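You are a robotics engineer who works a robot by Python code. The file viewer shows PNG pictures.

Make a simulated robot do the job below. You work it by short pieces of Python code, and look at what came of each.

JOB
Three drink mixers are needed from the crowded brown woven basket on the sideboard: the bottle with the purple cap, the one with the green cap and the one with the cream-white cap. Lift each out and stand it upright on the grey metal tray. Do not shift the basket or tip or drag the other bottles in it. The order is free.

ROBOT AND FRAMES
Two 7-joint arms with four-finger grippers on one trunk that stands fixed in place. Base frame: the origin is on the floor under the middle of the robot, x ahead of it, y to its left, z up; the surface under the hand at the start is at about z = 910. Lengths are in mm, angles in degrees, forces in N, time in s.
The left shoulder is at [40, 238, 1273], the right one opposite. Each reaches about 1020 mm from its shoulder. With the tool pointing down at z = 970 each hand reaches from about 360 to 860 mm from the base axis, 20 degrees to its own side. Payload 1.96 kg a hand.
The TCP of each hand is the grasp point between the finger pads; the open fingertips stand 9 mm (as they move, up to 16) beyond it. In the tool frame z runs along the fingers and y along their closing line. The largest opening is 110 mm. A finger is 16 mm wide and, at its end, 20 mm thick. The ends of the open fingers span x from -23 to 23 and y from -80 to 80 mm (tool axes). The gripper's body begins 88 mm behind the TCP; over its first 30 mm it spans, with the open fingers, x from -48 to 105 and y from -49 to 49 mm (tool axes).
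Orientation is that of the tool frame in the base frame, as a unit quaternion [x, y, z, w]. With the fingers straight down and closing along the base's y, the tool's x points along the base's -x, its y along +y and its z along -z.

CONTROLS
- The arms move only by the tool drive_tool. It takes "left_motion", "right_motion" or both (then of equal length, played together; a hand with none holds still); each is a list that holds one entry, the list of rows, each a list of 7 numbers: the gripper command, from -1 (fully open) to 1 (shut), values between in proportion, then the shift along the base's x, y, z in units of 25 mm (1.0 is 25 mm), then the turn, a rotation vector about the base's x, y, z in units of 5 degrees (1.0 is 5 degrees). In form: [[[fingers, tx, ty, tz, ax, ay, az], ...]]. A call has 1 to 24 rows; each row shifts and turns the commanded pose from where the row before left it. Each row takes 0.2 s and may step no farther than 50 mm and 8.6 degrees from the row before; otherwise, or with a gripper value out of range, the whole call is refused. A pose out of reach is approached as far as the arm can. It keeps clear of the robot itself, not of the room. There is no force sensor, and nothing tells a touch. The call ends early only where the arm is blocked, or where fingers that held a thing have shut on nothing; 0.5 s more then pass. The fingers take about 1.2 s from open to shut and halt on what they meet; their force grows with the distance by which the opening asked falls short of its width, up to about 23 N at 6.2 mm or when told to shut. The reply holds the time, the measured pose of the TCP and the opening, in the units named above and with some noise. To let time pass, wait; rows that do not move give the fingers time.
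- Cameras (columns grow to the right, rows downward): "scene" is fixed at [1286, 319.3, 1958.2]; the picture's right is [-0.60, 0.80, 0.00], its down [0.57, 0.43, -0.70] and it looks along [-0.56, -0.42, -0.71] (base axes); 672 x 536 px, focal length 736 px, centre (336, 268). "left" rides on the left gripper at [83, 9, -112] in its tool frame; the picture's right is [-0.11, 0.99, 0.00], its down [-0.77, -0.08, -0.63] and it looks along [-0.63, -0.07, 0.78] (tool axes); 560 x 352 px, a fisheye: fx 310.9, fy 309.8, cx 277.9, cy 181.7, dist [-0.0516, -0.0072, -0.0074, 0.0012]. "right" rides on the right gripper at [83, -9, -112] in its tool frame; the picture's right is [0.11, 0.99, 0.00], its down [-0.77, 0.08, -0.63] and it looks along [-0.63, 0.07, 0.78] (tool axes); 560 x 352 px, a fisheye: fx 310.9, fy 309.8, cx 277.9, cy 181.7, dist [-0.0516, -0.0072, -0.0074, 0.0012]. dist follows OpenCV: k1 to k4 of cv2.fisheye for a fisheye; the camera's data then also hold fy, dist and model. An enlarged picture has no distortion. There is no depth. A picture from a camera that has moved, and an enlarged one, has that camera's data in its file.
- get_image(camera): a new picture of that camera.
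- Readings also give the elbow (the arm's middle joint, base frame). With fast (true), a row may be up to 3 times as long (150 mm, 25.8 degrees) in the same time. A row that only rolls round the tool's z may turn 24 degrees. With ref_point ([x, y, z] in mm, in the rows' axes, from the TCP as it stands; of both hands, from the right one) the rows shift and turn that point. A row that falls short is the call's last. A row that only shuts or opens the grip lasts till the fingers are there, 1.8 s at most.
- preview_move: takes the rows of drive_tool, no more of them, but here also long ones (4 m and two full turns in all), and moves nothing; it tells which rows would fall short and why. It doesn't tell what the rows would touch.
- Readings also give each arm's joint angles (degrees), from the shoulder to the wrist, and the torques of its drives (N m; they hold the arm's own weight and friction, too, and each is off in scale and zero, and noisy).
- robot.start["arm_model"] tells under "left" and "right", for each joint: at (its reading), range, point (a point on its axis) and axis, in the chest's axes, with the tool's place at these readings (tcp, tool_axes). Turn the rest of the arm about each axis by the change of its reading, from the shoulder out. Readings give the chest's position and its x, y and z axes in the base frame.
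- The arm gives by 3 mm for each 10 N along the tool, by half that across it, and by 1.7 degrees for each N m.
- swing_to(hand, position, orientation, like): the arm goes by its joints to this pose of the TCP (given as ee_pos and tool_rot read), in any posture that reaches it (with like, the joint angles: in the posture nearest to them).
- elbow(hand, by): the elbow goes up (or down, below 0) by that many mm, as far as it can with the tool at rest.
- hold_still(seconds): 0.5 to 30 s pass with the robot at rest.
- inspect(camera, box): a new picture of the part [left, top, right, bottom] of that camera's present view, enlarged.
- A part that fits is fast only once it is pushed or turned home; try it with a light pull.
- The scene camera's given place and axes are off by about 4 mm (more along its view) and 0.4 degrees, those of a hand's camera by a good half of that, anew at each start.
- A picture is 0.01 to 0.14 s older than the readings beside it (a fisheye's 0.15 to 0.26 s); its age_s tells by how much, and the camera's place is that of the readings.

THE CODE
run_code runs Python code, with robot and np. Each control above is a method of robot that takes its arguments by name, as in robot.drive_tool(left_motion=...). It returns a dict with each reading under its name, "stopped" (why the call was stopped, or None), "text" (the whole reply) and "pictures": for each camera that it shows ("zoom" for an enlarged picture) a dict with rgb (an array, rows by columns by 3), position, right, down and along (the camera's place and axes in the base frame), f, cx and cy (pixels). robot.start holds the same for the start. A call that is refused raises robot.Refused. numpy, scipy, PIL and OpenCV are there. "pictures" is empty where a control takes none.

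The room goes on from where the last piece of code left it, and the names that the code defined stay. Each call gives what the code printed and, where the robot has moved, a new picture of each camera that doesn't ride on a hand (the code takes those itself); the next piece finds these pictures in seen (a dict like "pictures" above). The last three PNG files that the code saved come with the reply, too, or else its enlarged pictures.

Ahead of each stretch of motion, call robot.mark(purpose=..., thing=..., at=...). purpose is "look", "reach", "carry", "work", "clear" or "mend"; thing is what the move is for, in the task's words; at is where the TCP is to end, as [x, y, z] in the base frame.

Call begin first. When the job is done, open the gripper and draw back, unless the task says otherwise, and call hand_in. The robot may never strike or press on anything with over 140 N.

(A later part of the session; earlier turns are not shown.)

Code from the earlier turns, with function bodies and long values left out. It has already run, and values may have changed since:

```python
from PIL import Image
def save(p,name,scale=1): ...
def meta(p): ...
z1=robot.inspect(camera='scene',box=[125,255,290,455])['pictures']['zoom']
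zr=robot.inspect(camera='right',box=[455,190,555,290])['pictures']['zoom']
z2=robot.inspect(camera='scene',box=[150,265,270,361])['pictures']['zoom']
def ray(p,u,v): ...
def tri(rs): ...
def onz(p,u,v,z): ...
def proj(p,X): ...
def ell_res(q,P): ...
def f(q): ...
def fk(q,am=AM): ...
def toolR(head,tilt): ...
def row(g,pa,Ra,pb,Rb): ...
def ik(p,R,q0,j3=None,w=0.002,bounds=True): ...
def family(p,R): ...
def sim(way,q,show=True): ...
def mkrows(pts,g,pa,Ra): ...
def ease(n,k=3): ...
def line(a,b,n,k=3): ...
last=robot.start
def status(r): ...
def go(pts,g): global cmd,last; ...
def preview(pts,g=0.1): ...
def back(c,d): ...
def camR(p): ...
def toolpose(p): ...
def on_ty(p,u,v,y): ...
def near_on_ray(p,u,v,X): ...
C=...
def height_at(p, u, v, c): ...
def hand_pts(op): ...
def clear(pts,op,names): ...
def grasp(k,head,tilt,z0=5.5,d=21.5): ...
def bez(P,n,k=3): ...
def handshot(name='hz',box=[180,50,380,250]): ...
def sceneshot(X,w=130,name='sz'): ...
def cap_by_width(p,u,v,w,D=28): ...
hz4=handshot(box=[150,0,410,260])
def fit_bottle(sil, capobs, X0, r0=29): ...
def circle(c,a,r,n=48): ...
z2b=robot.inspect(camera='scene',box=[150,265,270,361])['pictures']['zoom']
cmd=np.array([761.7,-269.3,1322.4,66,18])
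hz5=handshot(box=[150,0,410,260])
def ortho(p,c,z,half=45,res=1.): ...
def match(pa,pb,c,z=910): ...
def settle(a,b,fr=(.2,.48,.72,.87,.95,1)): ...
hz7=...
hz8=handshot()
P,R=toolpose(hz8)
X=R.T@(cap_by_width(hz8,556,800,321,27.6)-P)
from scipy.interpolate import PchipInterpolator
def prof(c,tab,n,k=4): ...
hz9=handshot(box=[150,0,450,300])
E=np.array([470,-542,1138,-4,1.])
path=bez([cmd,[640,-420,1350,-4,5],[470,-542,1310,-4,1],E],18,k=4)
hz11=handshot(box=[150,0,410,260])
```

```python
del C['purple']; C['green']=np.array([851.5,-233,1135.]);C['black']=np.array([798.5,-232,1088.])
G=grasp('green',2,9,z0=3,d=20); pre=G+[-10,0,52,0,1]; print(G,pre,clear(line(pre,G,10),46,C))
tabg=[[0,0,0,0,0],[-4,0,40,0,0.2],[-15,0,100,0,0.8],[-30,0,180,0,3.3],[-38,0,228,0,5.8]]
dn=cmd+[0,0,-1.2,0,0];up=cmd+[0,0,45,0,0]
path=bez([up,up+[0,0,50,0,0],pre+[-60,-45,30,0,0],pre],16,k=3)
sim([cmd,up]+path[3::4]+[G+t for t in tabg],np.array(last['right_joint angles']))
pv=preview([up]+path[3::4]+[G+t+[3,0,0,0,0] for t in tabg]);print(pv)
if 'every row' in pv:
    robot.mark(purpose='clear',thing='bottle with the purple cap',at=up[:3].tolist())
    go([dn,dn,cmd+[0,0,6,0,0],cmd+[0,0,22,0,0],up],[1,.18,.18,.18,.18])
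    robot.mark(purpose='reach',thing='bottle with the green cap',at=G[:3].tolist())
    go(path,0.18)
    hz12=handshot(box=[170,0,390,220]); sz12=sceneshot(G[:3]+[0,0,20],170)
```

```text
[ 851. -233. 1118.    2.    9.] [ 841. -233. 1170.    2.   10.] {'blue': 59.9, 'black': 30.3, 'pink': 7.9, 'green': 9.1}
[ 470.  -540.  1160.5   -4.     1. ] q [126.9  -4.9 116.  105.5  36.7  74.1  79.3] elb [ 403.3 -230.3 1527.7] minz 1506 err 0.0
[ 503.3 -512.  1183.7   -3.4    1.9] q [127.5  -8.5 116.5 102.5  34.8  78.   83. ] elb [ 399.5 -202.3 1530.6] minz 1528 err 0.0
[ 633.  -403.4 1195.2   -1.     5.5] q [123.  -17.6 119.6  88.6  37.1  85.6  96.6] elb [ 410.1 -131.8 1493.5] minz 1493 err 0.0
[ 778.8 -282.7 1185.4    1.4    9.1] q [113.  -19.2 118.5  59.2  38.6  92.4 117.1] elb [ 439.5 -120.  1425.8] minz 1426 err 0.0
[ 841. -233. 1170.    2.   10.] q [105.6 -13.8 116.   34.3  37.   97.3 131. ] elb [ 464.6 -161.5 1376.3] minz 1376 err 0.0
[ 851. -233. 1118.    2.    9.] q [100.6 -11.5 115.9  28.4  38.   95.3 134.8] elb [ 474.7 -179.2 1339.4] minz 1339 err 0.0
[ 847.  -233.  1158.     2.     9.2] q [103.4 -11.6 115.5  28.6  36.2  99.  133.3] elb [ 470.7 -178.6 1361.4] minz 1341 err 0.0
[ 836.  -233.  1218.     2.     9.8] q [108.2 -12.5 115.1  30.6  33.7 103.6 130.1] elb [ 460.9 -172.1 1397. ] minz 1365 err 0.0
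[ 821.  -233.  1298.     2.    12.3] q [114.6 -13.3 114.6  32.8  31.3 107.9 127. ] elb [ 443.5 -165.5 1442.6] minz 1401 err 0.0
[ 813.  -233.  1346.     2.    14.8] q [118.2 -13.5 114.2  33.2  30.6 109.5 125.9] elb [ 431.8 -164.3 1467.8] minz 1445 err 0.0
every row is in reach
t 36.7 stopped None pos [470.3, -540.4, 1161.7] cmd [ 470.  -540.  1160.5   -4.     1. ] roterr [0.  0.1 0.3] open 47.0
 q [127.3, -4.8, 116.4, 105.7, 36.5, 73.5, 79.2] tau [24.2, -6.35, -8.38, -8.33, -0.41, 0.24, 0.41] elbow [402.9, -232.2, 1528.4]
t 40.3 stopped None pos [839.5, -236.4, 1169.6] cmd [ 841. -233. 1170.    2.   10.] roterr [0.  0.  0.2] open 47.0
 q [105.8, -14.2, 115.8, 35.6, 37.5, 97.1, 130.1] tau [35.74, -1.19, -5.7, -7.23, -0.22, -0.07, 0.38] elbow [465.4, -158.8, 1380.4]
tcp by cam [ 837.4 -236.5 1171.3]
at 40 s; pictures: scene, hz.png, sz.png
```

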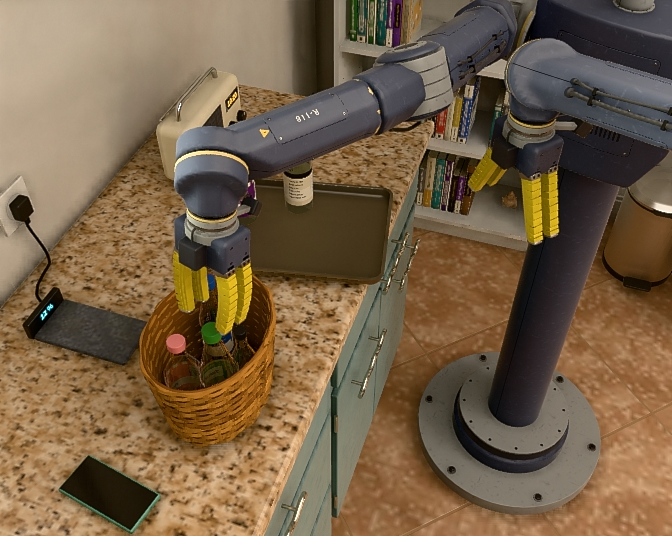

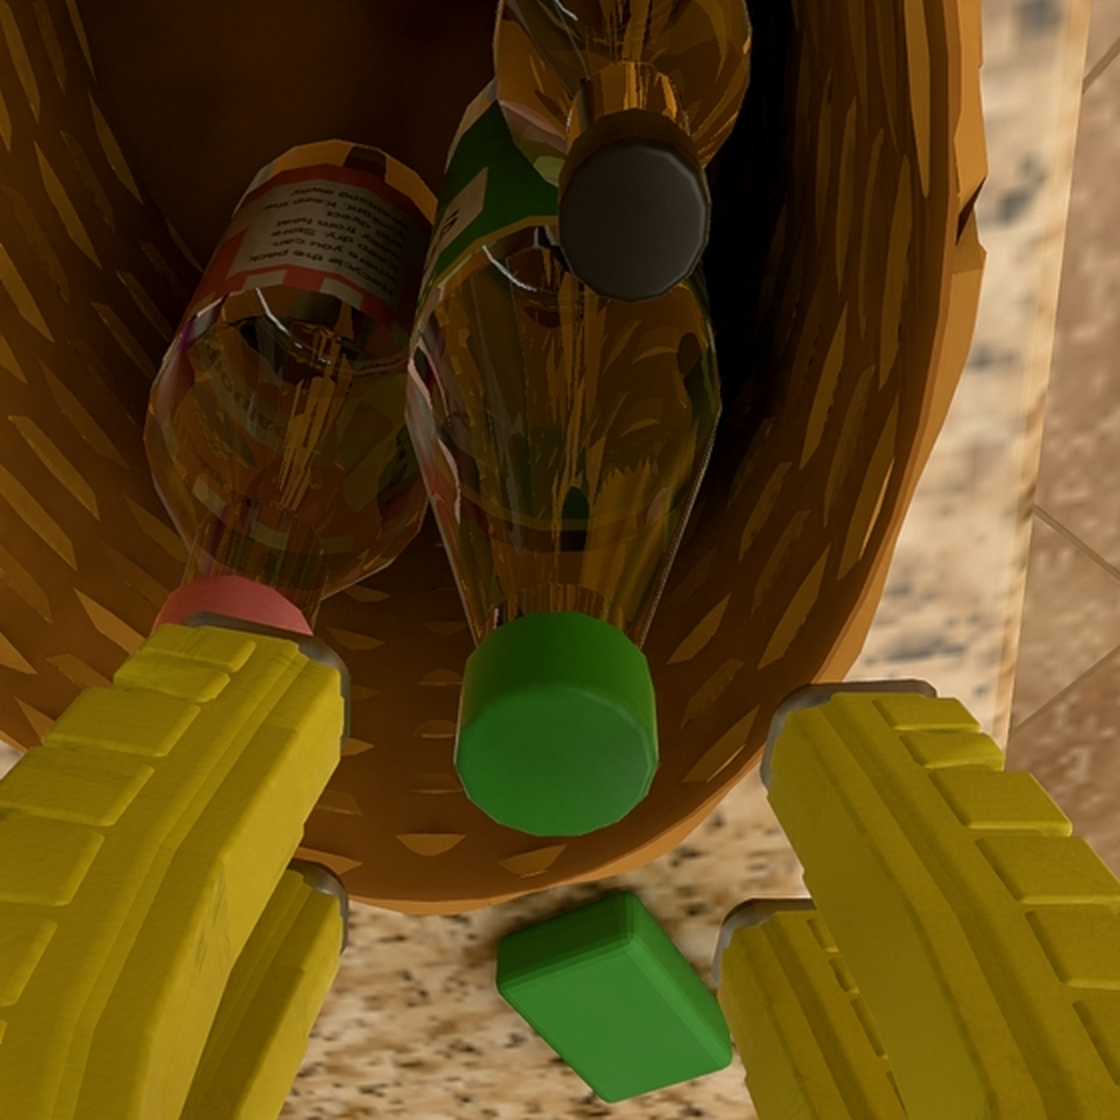

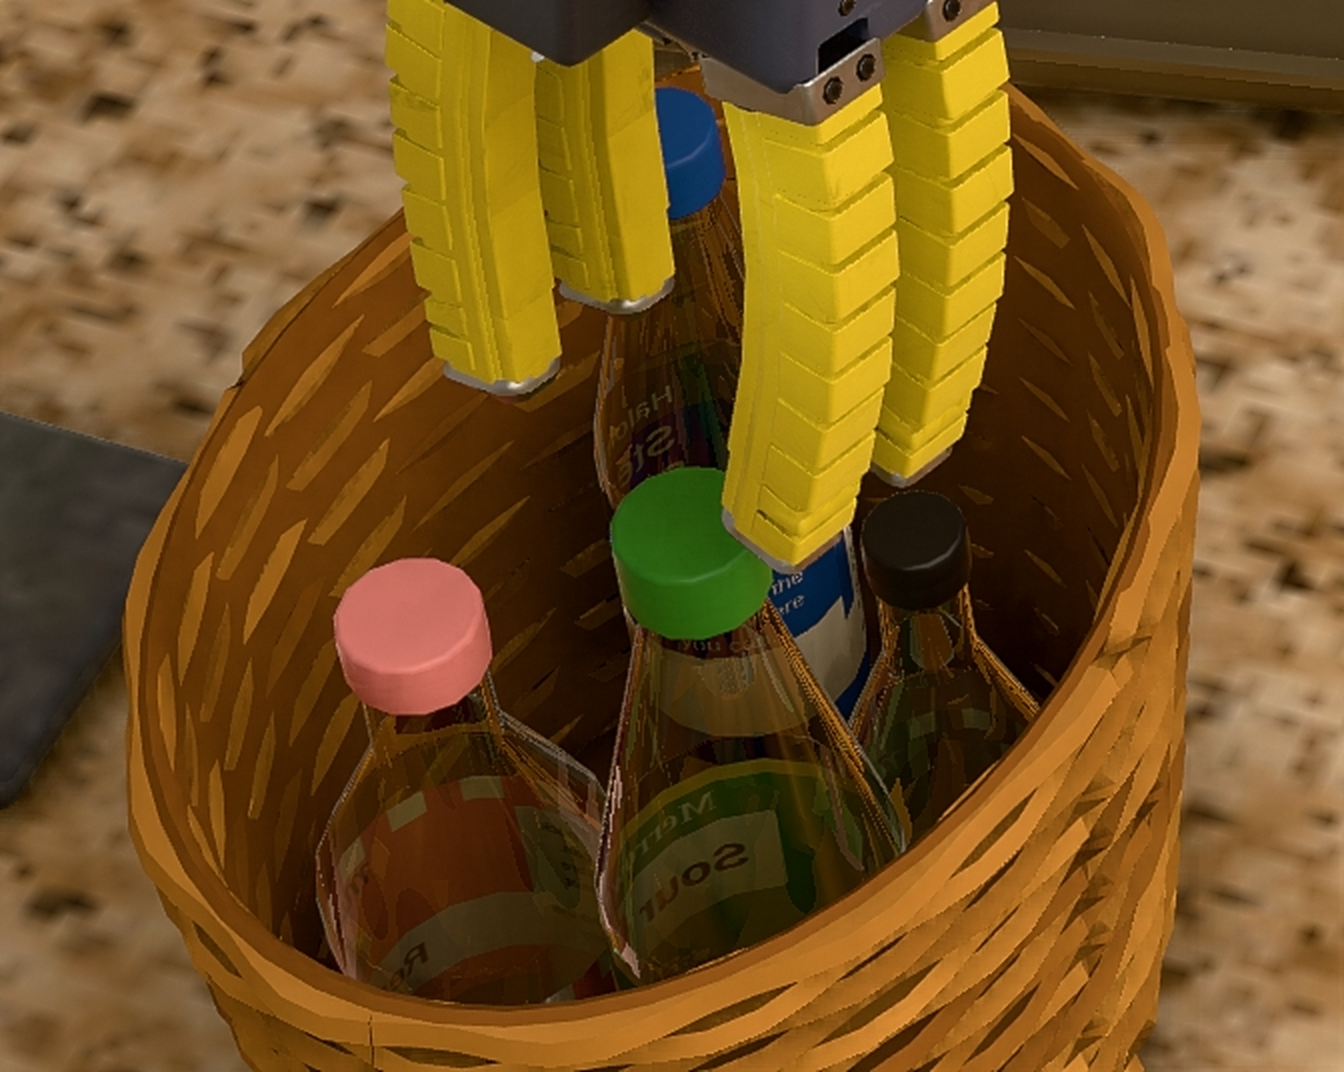

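```python
def capT(p,u,v,w,D=27.6):
    P,R=toolpose(p);return R.T@(cap_by_width(p,u,v,w,D)-P)
print('cream held',capT(hz5,550,846,222),'purple held',capT(hz11,550,846,222),'purple before closing',capT(hz8,556,800,321),'purple pre',capT(hz7,579,759,200))
P,R=toolpose(hz12);X=capT(hz12,556,760,203);print('green pre',X,P+R@X)
X,e=tri([ray(hz12,556/2,760/2),ray(z2,683/2,722/2)]);print(X,e,R.T@(X-P))
X,e=tri([ray(hz12,556/2,760/2),ray(hz9,713/2,325/2),ray(hz4,314/2,349/2),ray(zr,631/2,598/2)]);print(X,e,R.T@(X-P))
for uv in [(455,760),(658,760),(463,675),(648,675),(476,640),(645,640),(408,410),(720,415)]: print(uv,height_at(hz12,*uv,near_on_ray(hz12,556,760,X)))
```

```text
cream held [ -2.4   0.6 -14. ] purple held [ -2.4   0.6 -14. ] purple before closing [ -3.5   1.3 -11.8] purple pre [-7.4  5.5 40.4]
green pre [-6.5  2.1 38. ] [ 850.3 -234.  1135. ]
[ 847.5 -234.1 1138.2] [0.2, 0.2] [-4.2  2.2 34.4]
[ 851.7 -233.7 1133.4] [0.1, 2.1, 2.5, 0.8] [-7.6  2.4 39.8]
(455, 760) [1135.8   13.7]
(658, 760) [1134.9   14. ]
(463, 675) [1117.2   13.8]
(648, 675) [1116.    13.3]
(476, 640) [1108.2   12.4]
(645, 640) [1107.5   13.1]
(408, 410) [1048.8   28.5]
(720, 415) [1048.1   28.6]
at 40 s; pictures: none, as the robot has not moved
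```

```python
C['green']=np.array([851.5,-232.3,1135.])
G=grasp('green',2,9,z0=3,d=18.5);print(G,clear(line(cmd,G,10),46,C))
go(bez([cmd,G+[-3,0,30,0,0],G],6,k=2),0.18)
hz13=handshot(); sz13=sceneshot(G[:3],170)
```

```text
[ 851.  -232.3 1119.5    2.     9. ] {'blue': 60.6, 'black': 31.3, 'pink': 9.5, 'green': 9.1}
t 41.9 stopped None pos [850.6, -232.5, 1120.2] cmd [ 851.  -232.3 1119.5    2.     9. ] roterr [ 0.2 -0.1  0.2] open 47.0
 q [100.5, -11.7, 114.7, 28.9, 39.3, 95.5, 134.1] tau [36.23, -1.03, -4.71, -7.42, -0.25, -0.03, 0.32] elbow [472.8, -175.6, 1338.9]
tcp by cam [ 850.9 -234.7 1119.5]
at 42 s; pictures: scene, hz.png, sz.png
```

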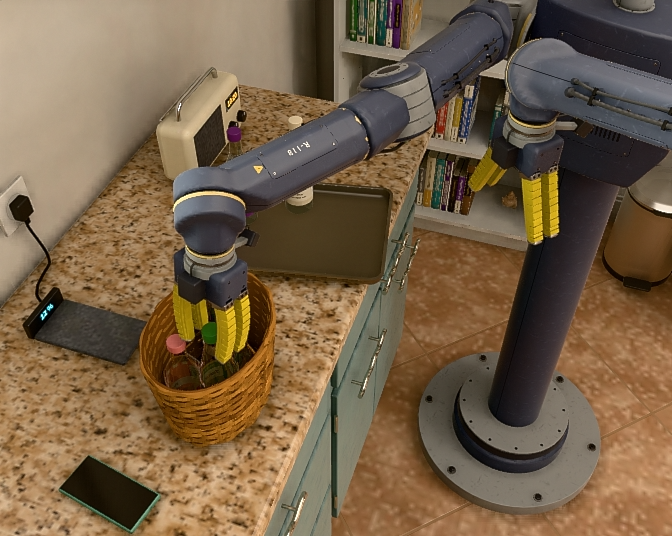

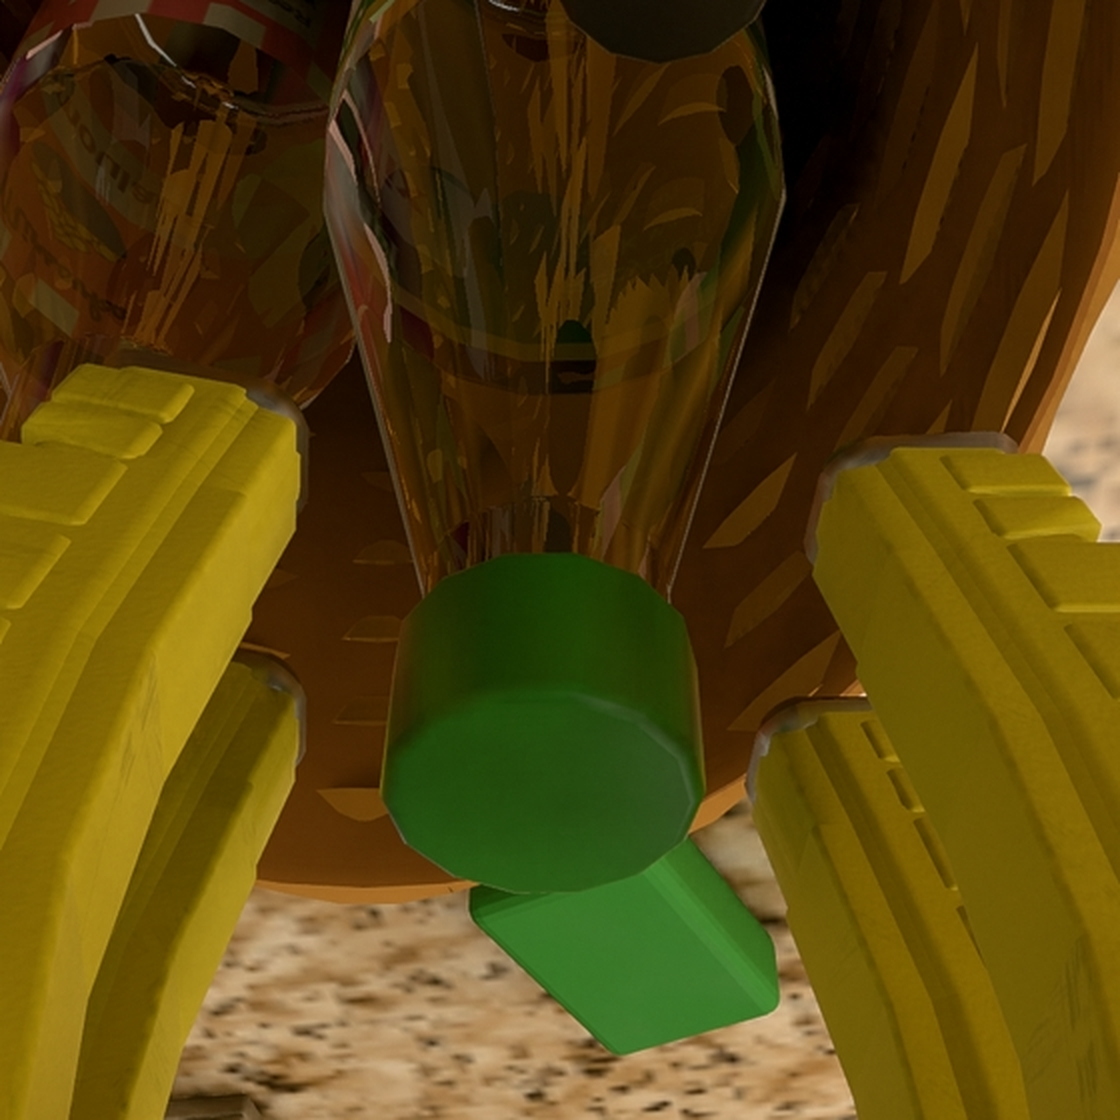

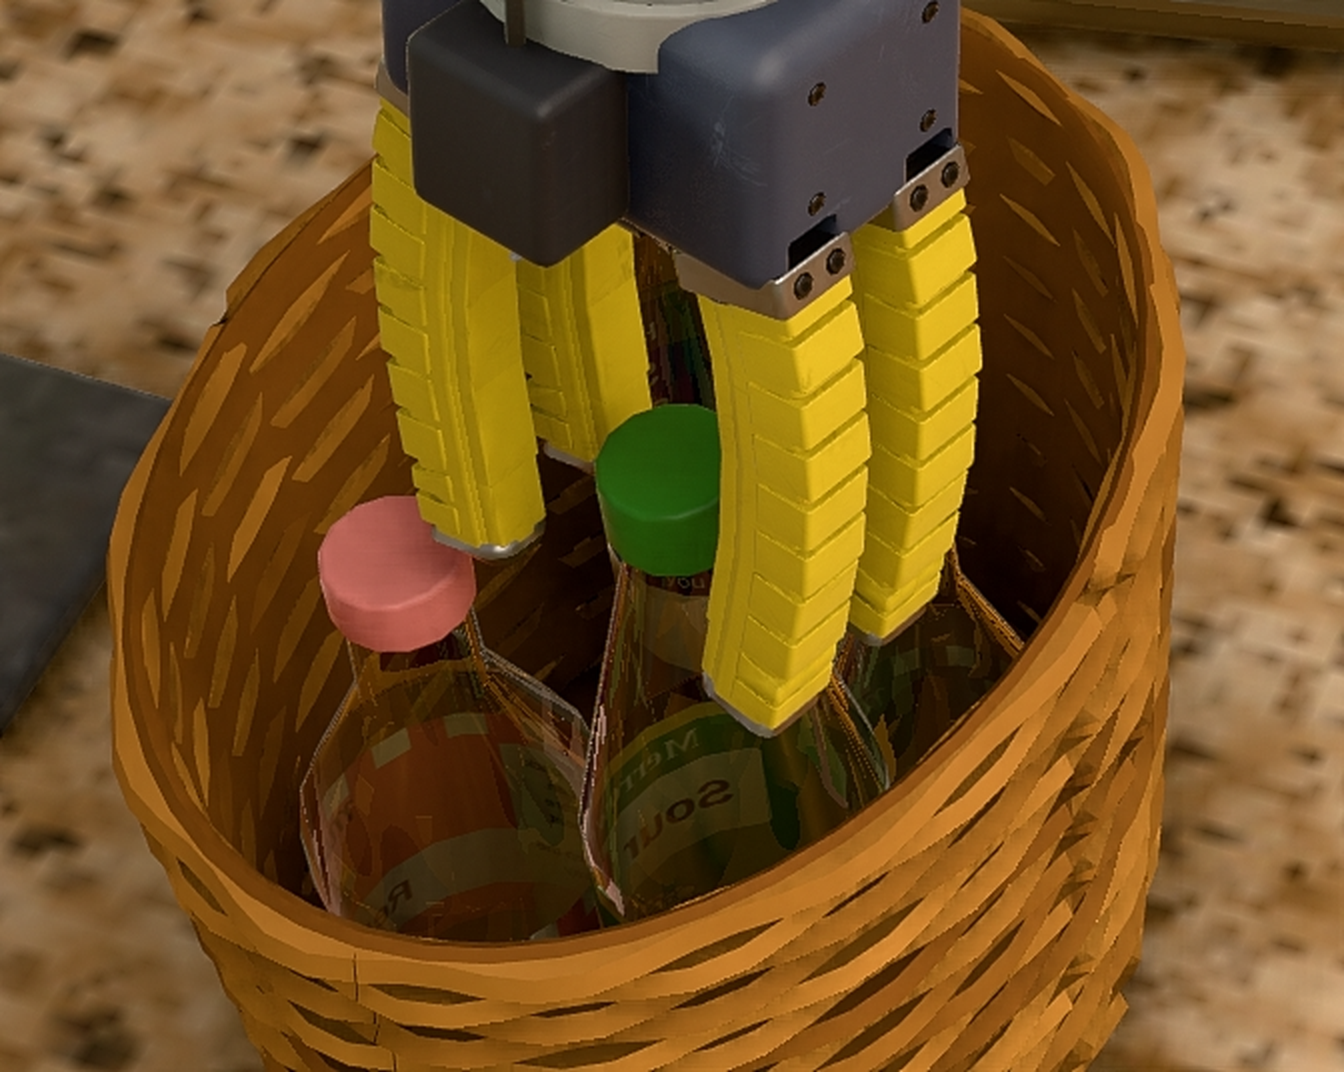

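```python
print(capT(hz13,544,790,322))
go([cmd],1.0)
if 8<last['right_opening']<24:
    robot.mark(purpose='carry',thing='bottle with the green cap',at=[495,-420,1115])
    tabg=[[0,0,0,0,0],[-3,1,40,0,0.2],[-14,2,100,0,0.8],[-28,3,180,0,3.3],[-37,3,228,0,5.8]]
    go(prof(cmd,tabg,17),1.0)
hz14=handshot(box=[130,0,430,300]); sz14=sceneshot(cmd[:3]-[0,0,170],320)
z2c=robot.inspect(camera='scene',box=[150,265,270,361])['pictures']['zoom']; save(z2c,'z2c.png',2)
```

```text
[ -2.6   0.2 -11.6]
t 43.0 stopped None pos [850.7, -232.7, 1120.5] cmd [ 851.  -232.3 1119.5    2.     9. ] roterr [ 0.  -0.1  0.3] open 13.7
 q [100.5, -11.7, 114.6, 28.7, 39.2, 95.8, 134.1] tau [35.31, -0.32, -5.41, -7.29, -0.37, -0.19, 0.42] elbow [470.4, -177.9, 1341.1]
t 47.1 stopped None pos [813.6, -229.0, 1348.3] cmd [ 814.  -229.3 1347.5    2.    14.8] roterr [-0.3  0.1  0.3] open 12.2
 q [118.2, -13.7, 114.0, 32.6, 30.4, 109.9, 126.1] tau [35.49, 0.63, -8.05, -7.87, 0.23, -0.06, 0.3] elbow [431.5, -162.8, 1468.9]
tcp by cam [ 813.7 -229.9 1347.3]
at 47 s; pictures: scene, hz.png, sz.png, z2c.png
```

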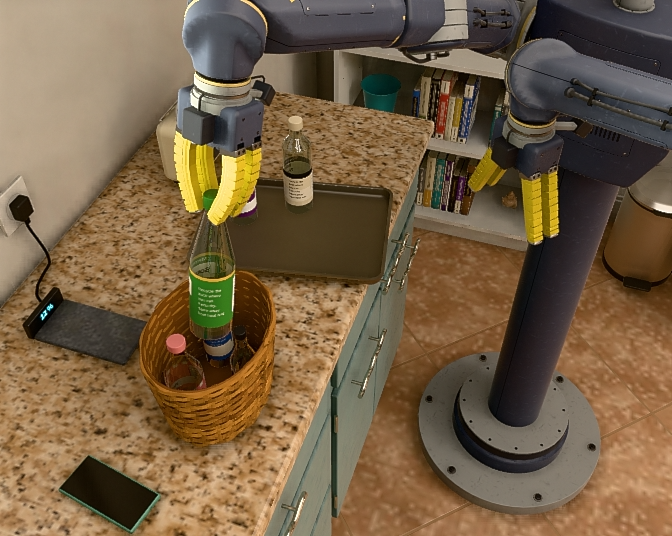

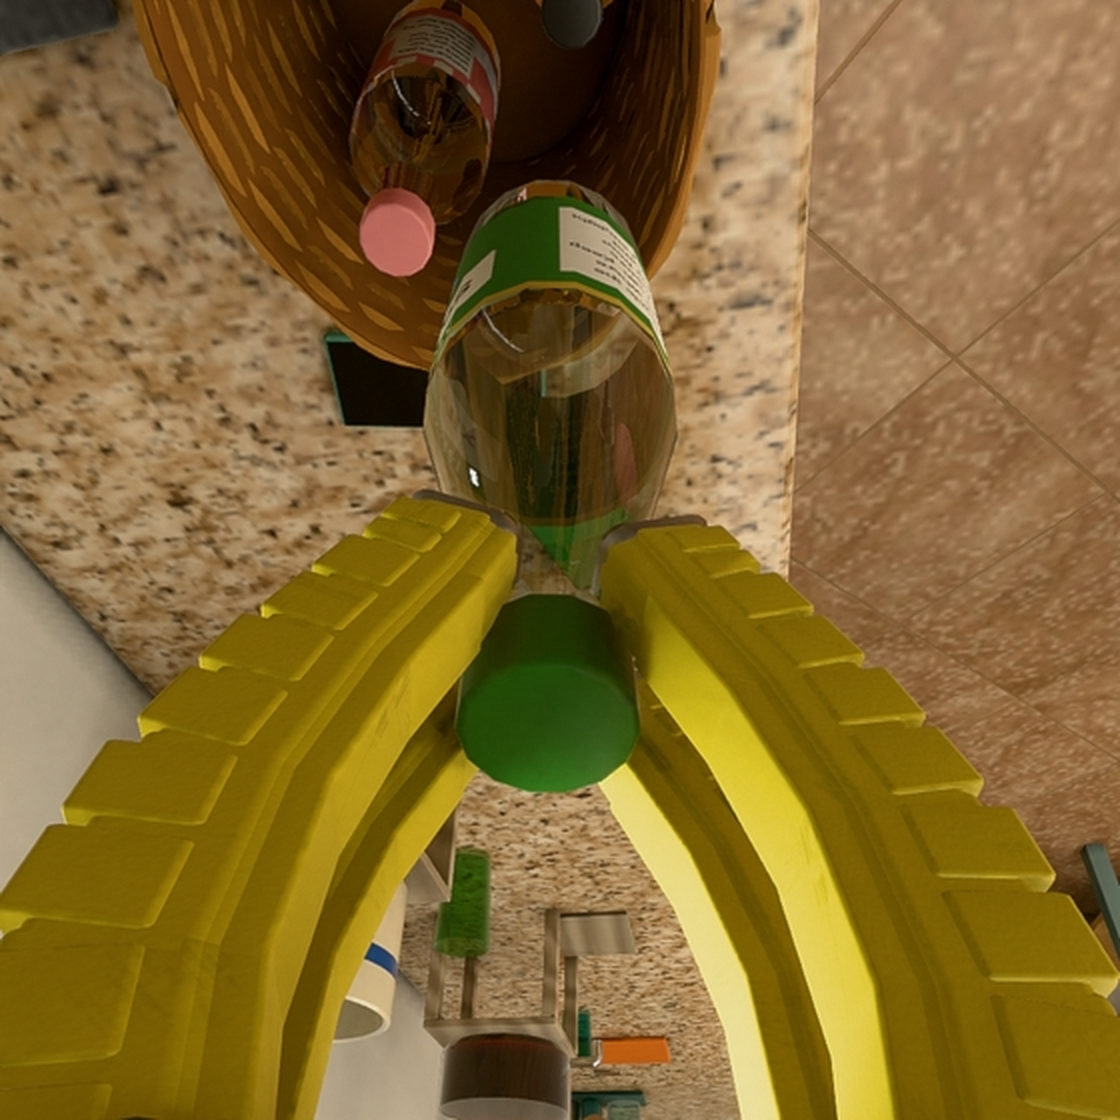

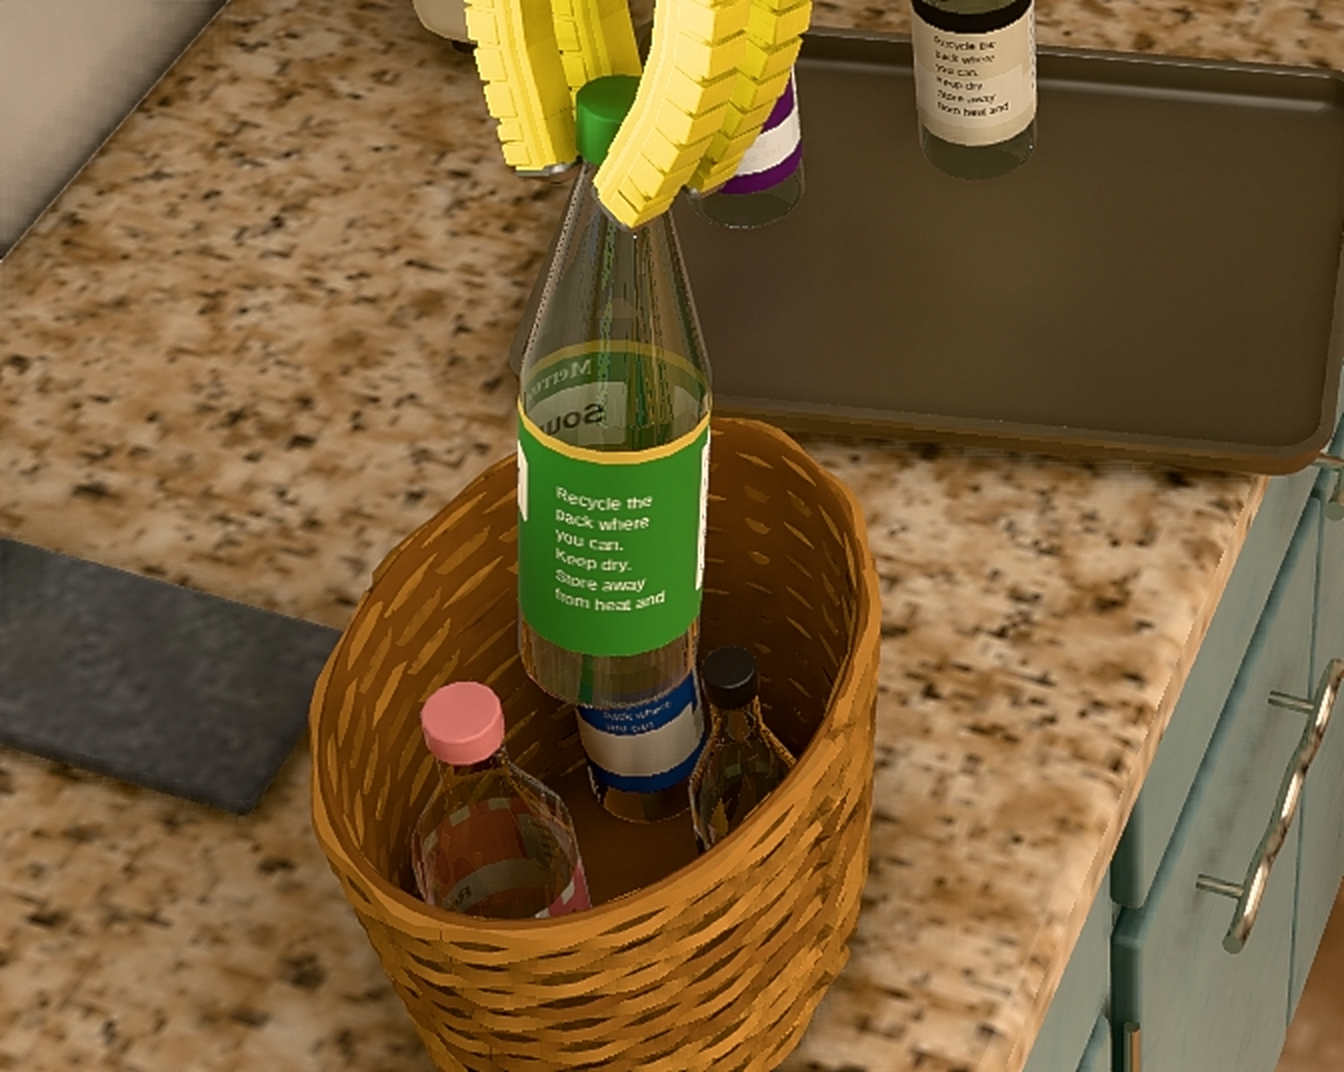

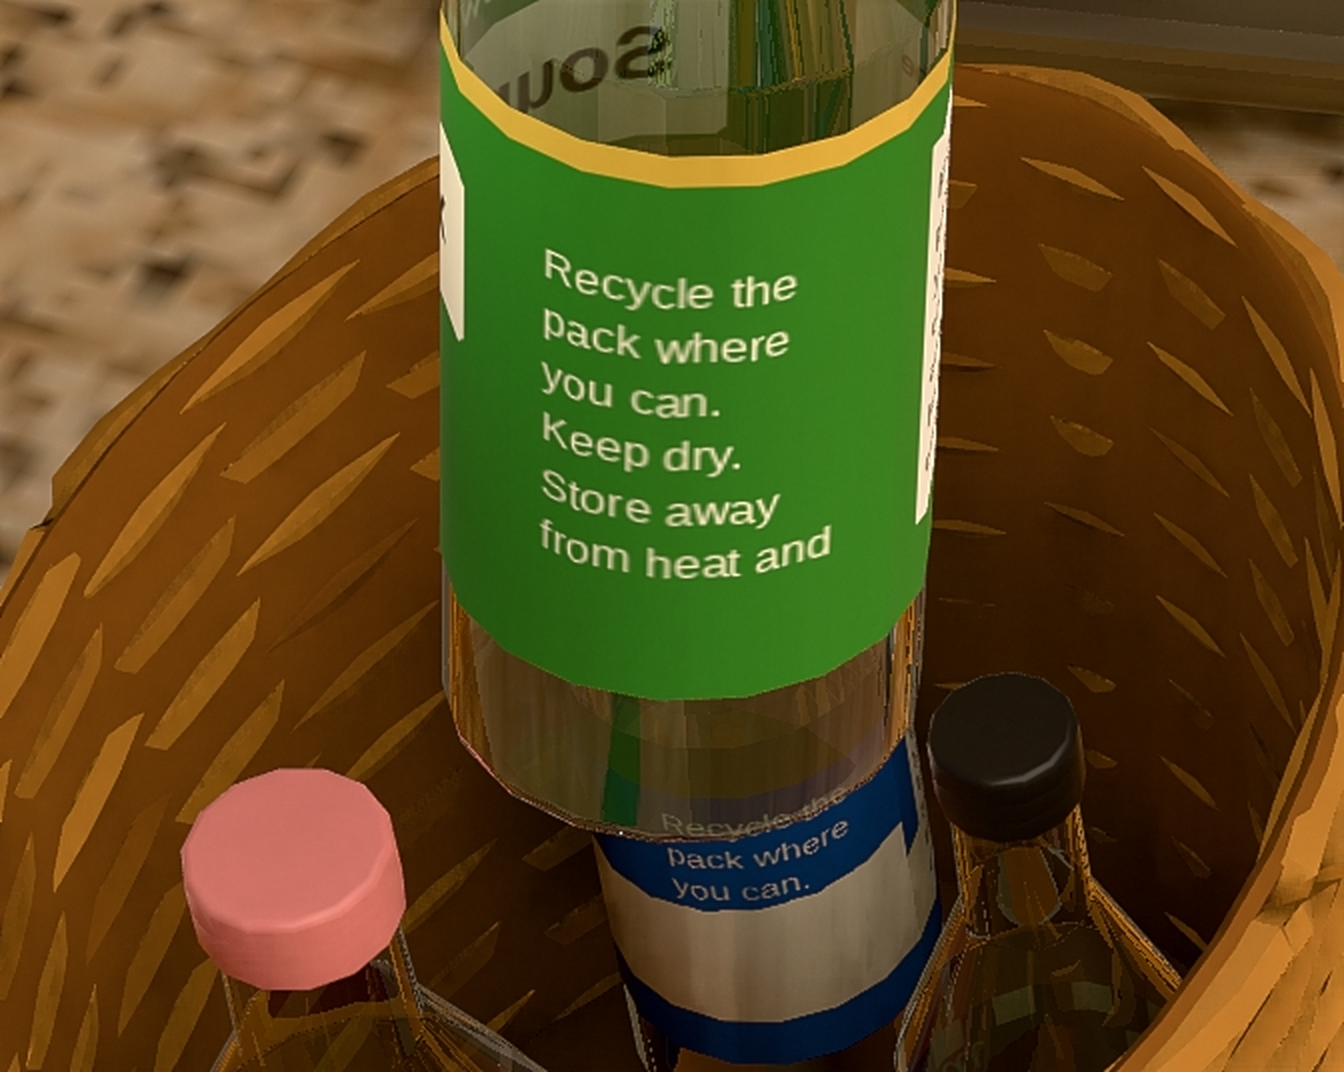

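```python
print(capT(hz14,548,727,183))
E=np.array([492,-420,1140,2,1.])
path=bez([cmd,[660,-325,1350,2,5],[492,-420,1315,2,1],E],18,k=4)
print(np.array(path)[::2])
go(path,1.0)
hz15=handshot(box=[150,0,410,260]); sz15=sceneshot(cmd[:3]-[0,0,100],220)
```

```text
[ -2.7   0.2 -11.7]
[[ 808.4 -232.8 1347.5    2.    14.4]
 [ 772.9 -254.7 1347.2    2.    12.3]
 [ 711.3 -292.  1342.5    2.     9.1]
 [ 650.3 -328.3 1330.7    2.     6.4]
 [ 595.3 -360.5 1310.3    2.     4.2]
 [ 549.2 -387.3 1279.6    2.     2.6]
 [ 514.9 -407.  1237.1    2.     1.6]
 [ 495.8 -417.8 1183.3    2.     1.1]
 [ 492.1 -420.  1146.3    2.     1. ]]
t 52.0 stopped None pos [492.8, -419.6, 1139.6] cmd [ 492. -420. 1140.    2.    1.] roterr [-0.1 -0.3  0.2] open 11.6
 q [137.8, -10.0, 137.8, 114.0, 34.6, 55.0, 96.4] tau [23.97, -4.63, -6.96, -9.12, -0.18, 0.06, 0.37] elbow [356.1, -184.0, 1583.4]
tcp by cam [ 490.7 -421.2 1140.2]
at 52 s; pictures: scene, hz.png, sz.png
```

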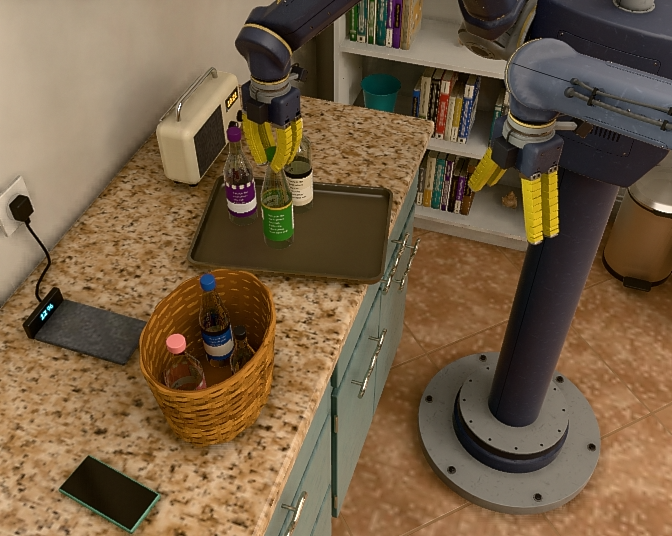

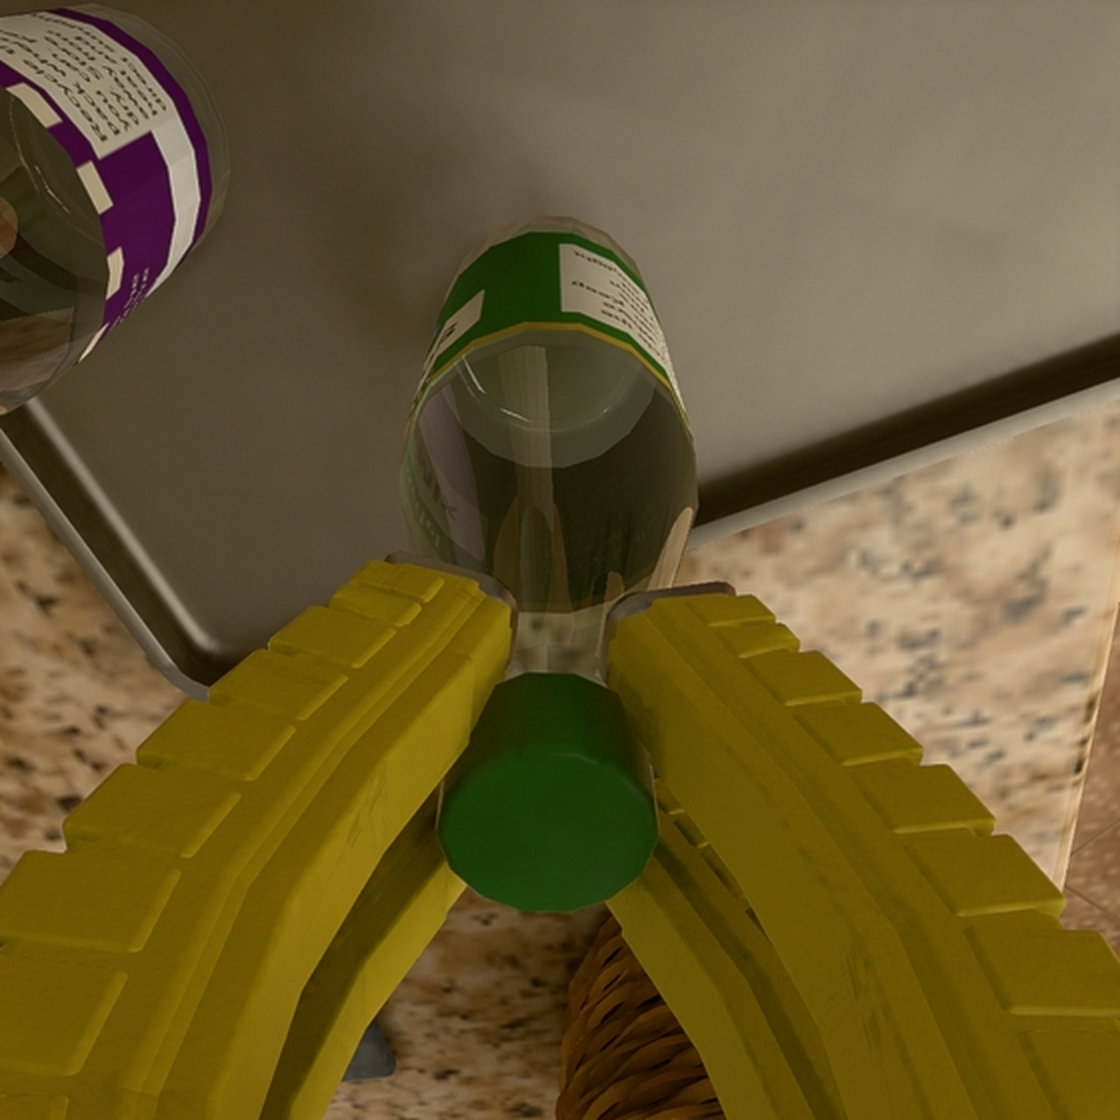

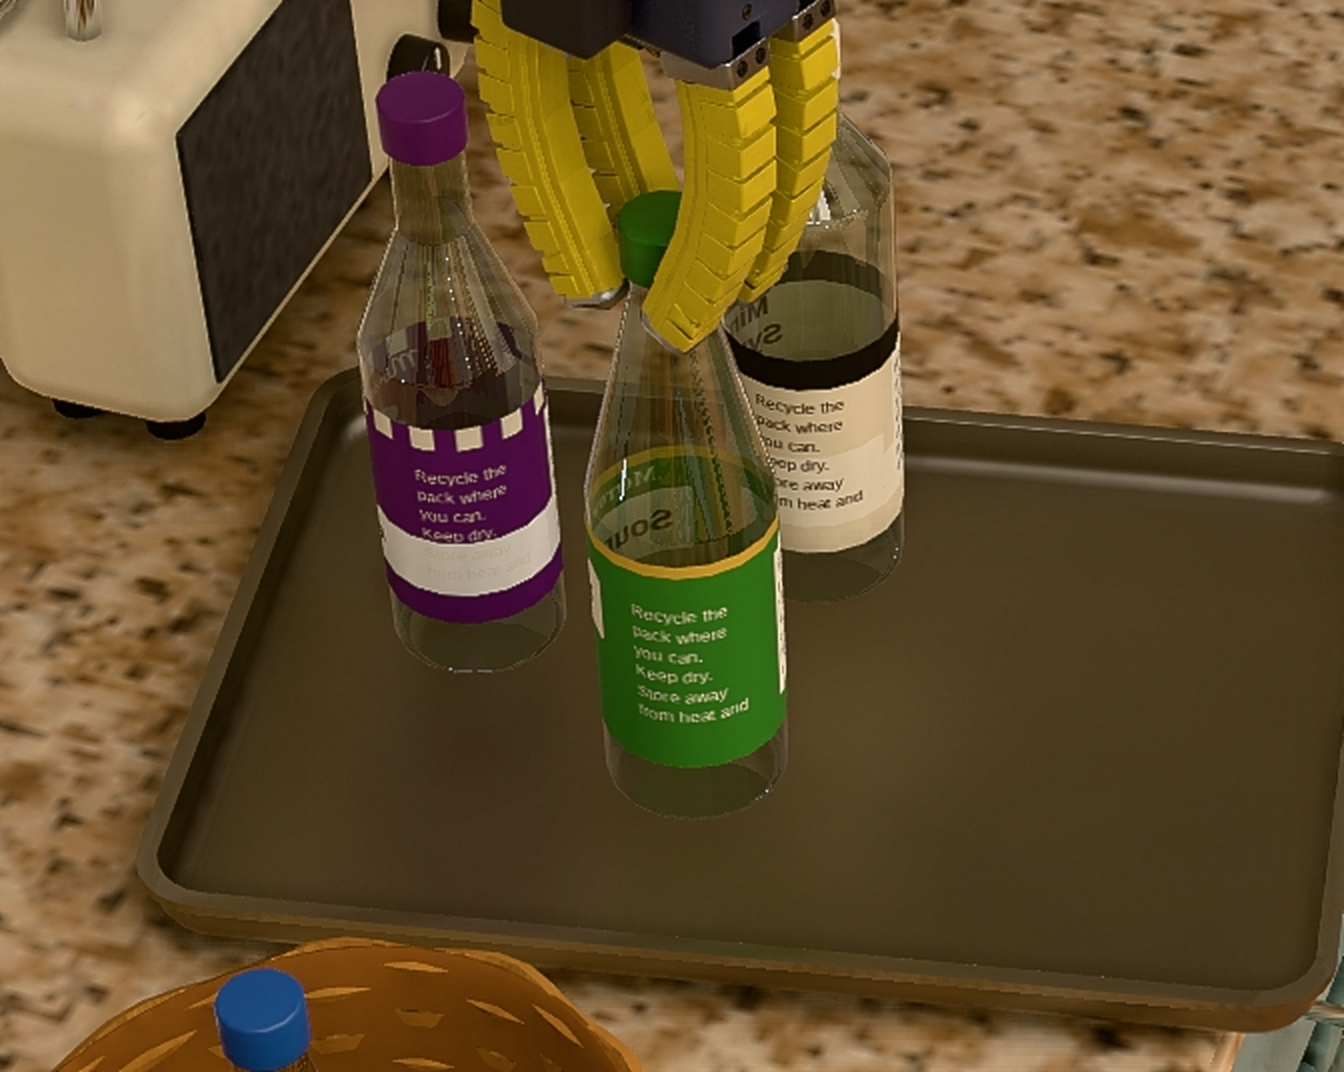

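```python
print(capT(hz15,548,831,219))
go(settle(cmd,cmd+[0,0,-23.7,0,-0.6],(.25,.58,.82,.94,1)),1.0)
hz16=handshot(box=[150,0,410,260]); sz16=sceneshot([492,-420,1040],220)
```

```text
[ -2.2   0.3 -11.4]
t 53.5 stopped None pos [490.4, -421.6, 1116.9] cmd [ 492.  -420.  1116.3    2.     0.4] roterr [-0.1 -0.1  0.1] open 11.6
 q [135.8, -8.9, 138.9, 113.9, 35.8, 52.8, 96.7] tau [23.95, -5.11, -5.58, -8.3, -0.17, 0.07, 0.41] elbow [362.0, -191.2, 1572.1]
tcp by cam [ 491.6 -422.7 1118.5]
at 54 s; pictures: scene, hz.png, sz.png
```

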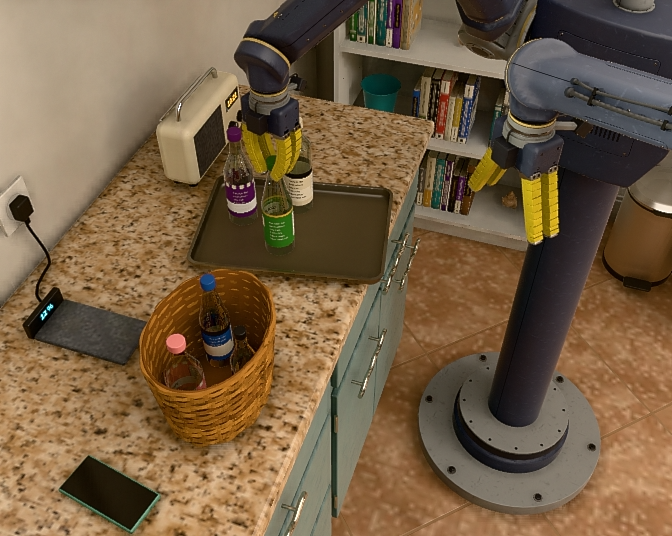

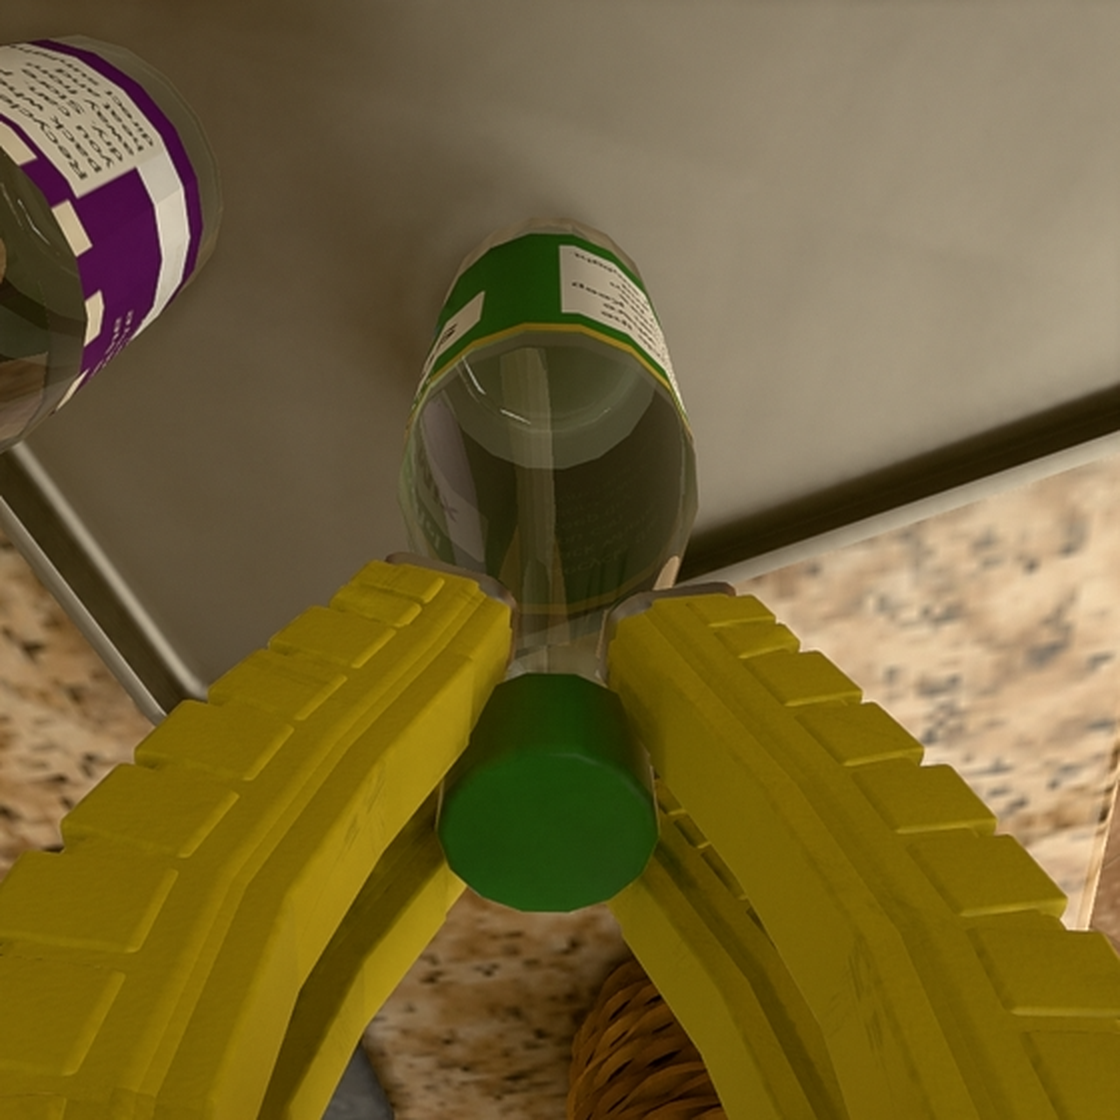

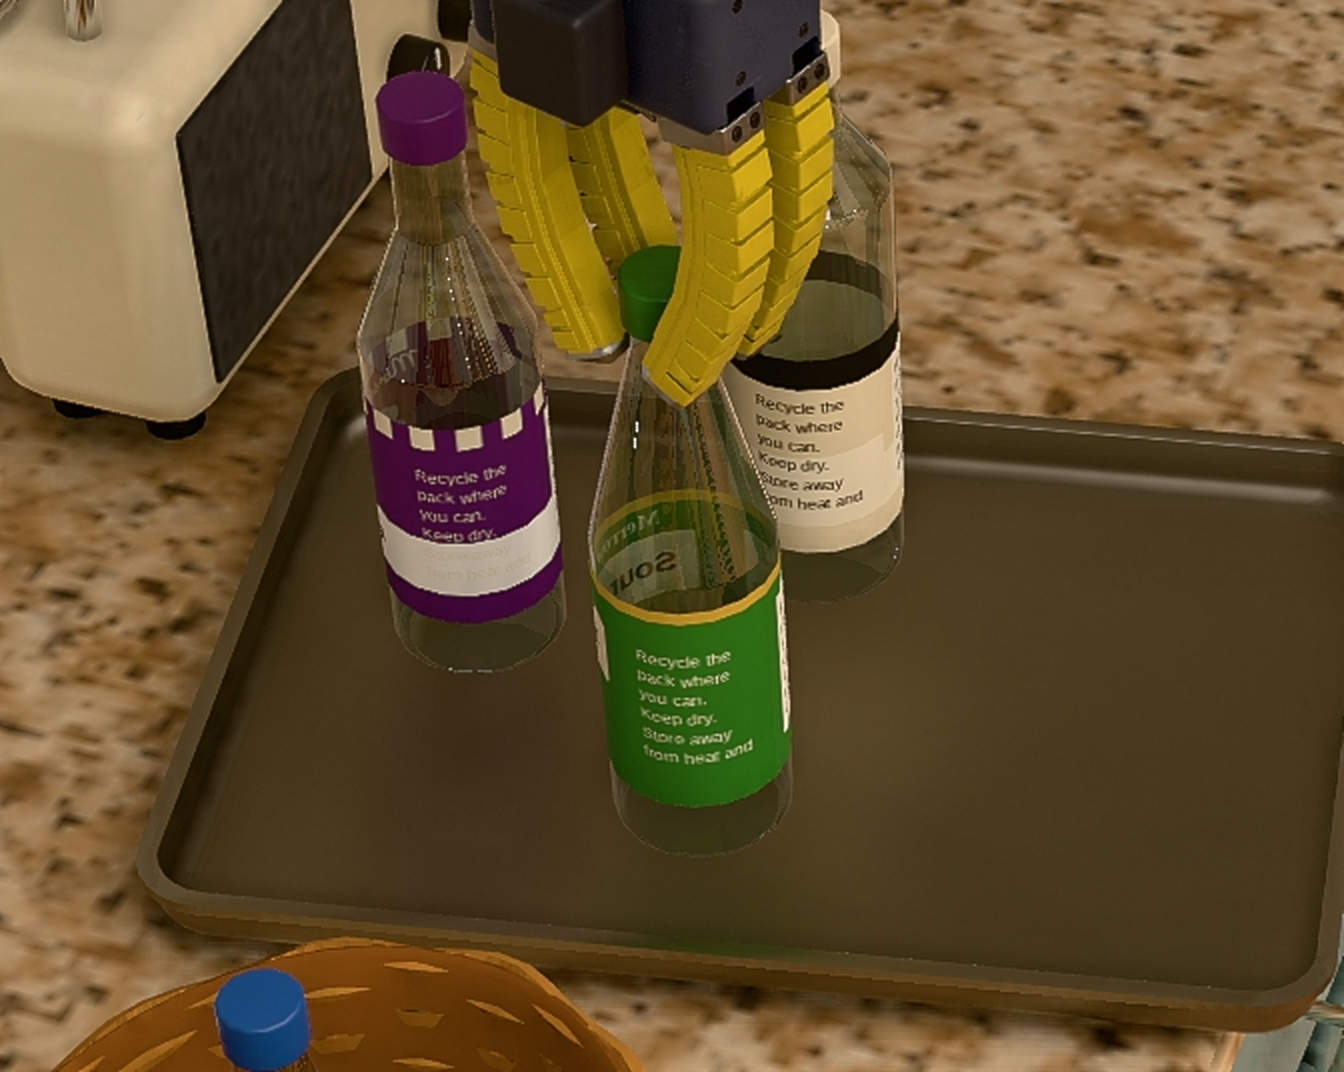

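```python
c=cmd.copy()
robot.mark(purpose='clear',thing='bottle with the green cap',at=(c[:3]+[0,0,140]).tolist())
go([c+[0,0,z,0,0] for z in (-1,-1,6,22,48,80,110,131,140)],[1,.18,.18,.18,-.3,-1,-1,-1,-1])
f1=sceneshot([440,-470,1040],260,'f1')
f2=robot.inspect(camera='scene',box=[125,255,290,455])['pictures']['zoom']
Image.fromarray(np.hstack([z1['rgb'],f2['rgb']]).astype(np.uint8)).save('f2.png')
```

```text
t 56.4 stopped None pos [491.9, -421.6, 1256.7] cmd [ 492.  -420.  1256.3    2.     0.4] roterr [-0.2 -0.3  0.1] open 109.9
 q [145.9, -13.0, 133.0, 106.8, 17.8, 72.3, 99.8] tau [20.89, -2.98, -6.14, -9.86, -0.44, 0.25, 0.34] elbow [302.4, -164.4, 1622.3]
at 56 s; pictures: scene, f1.png, f2.png
```

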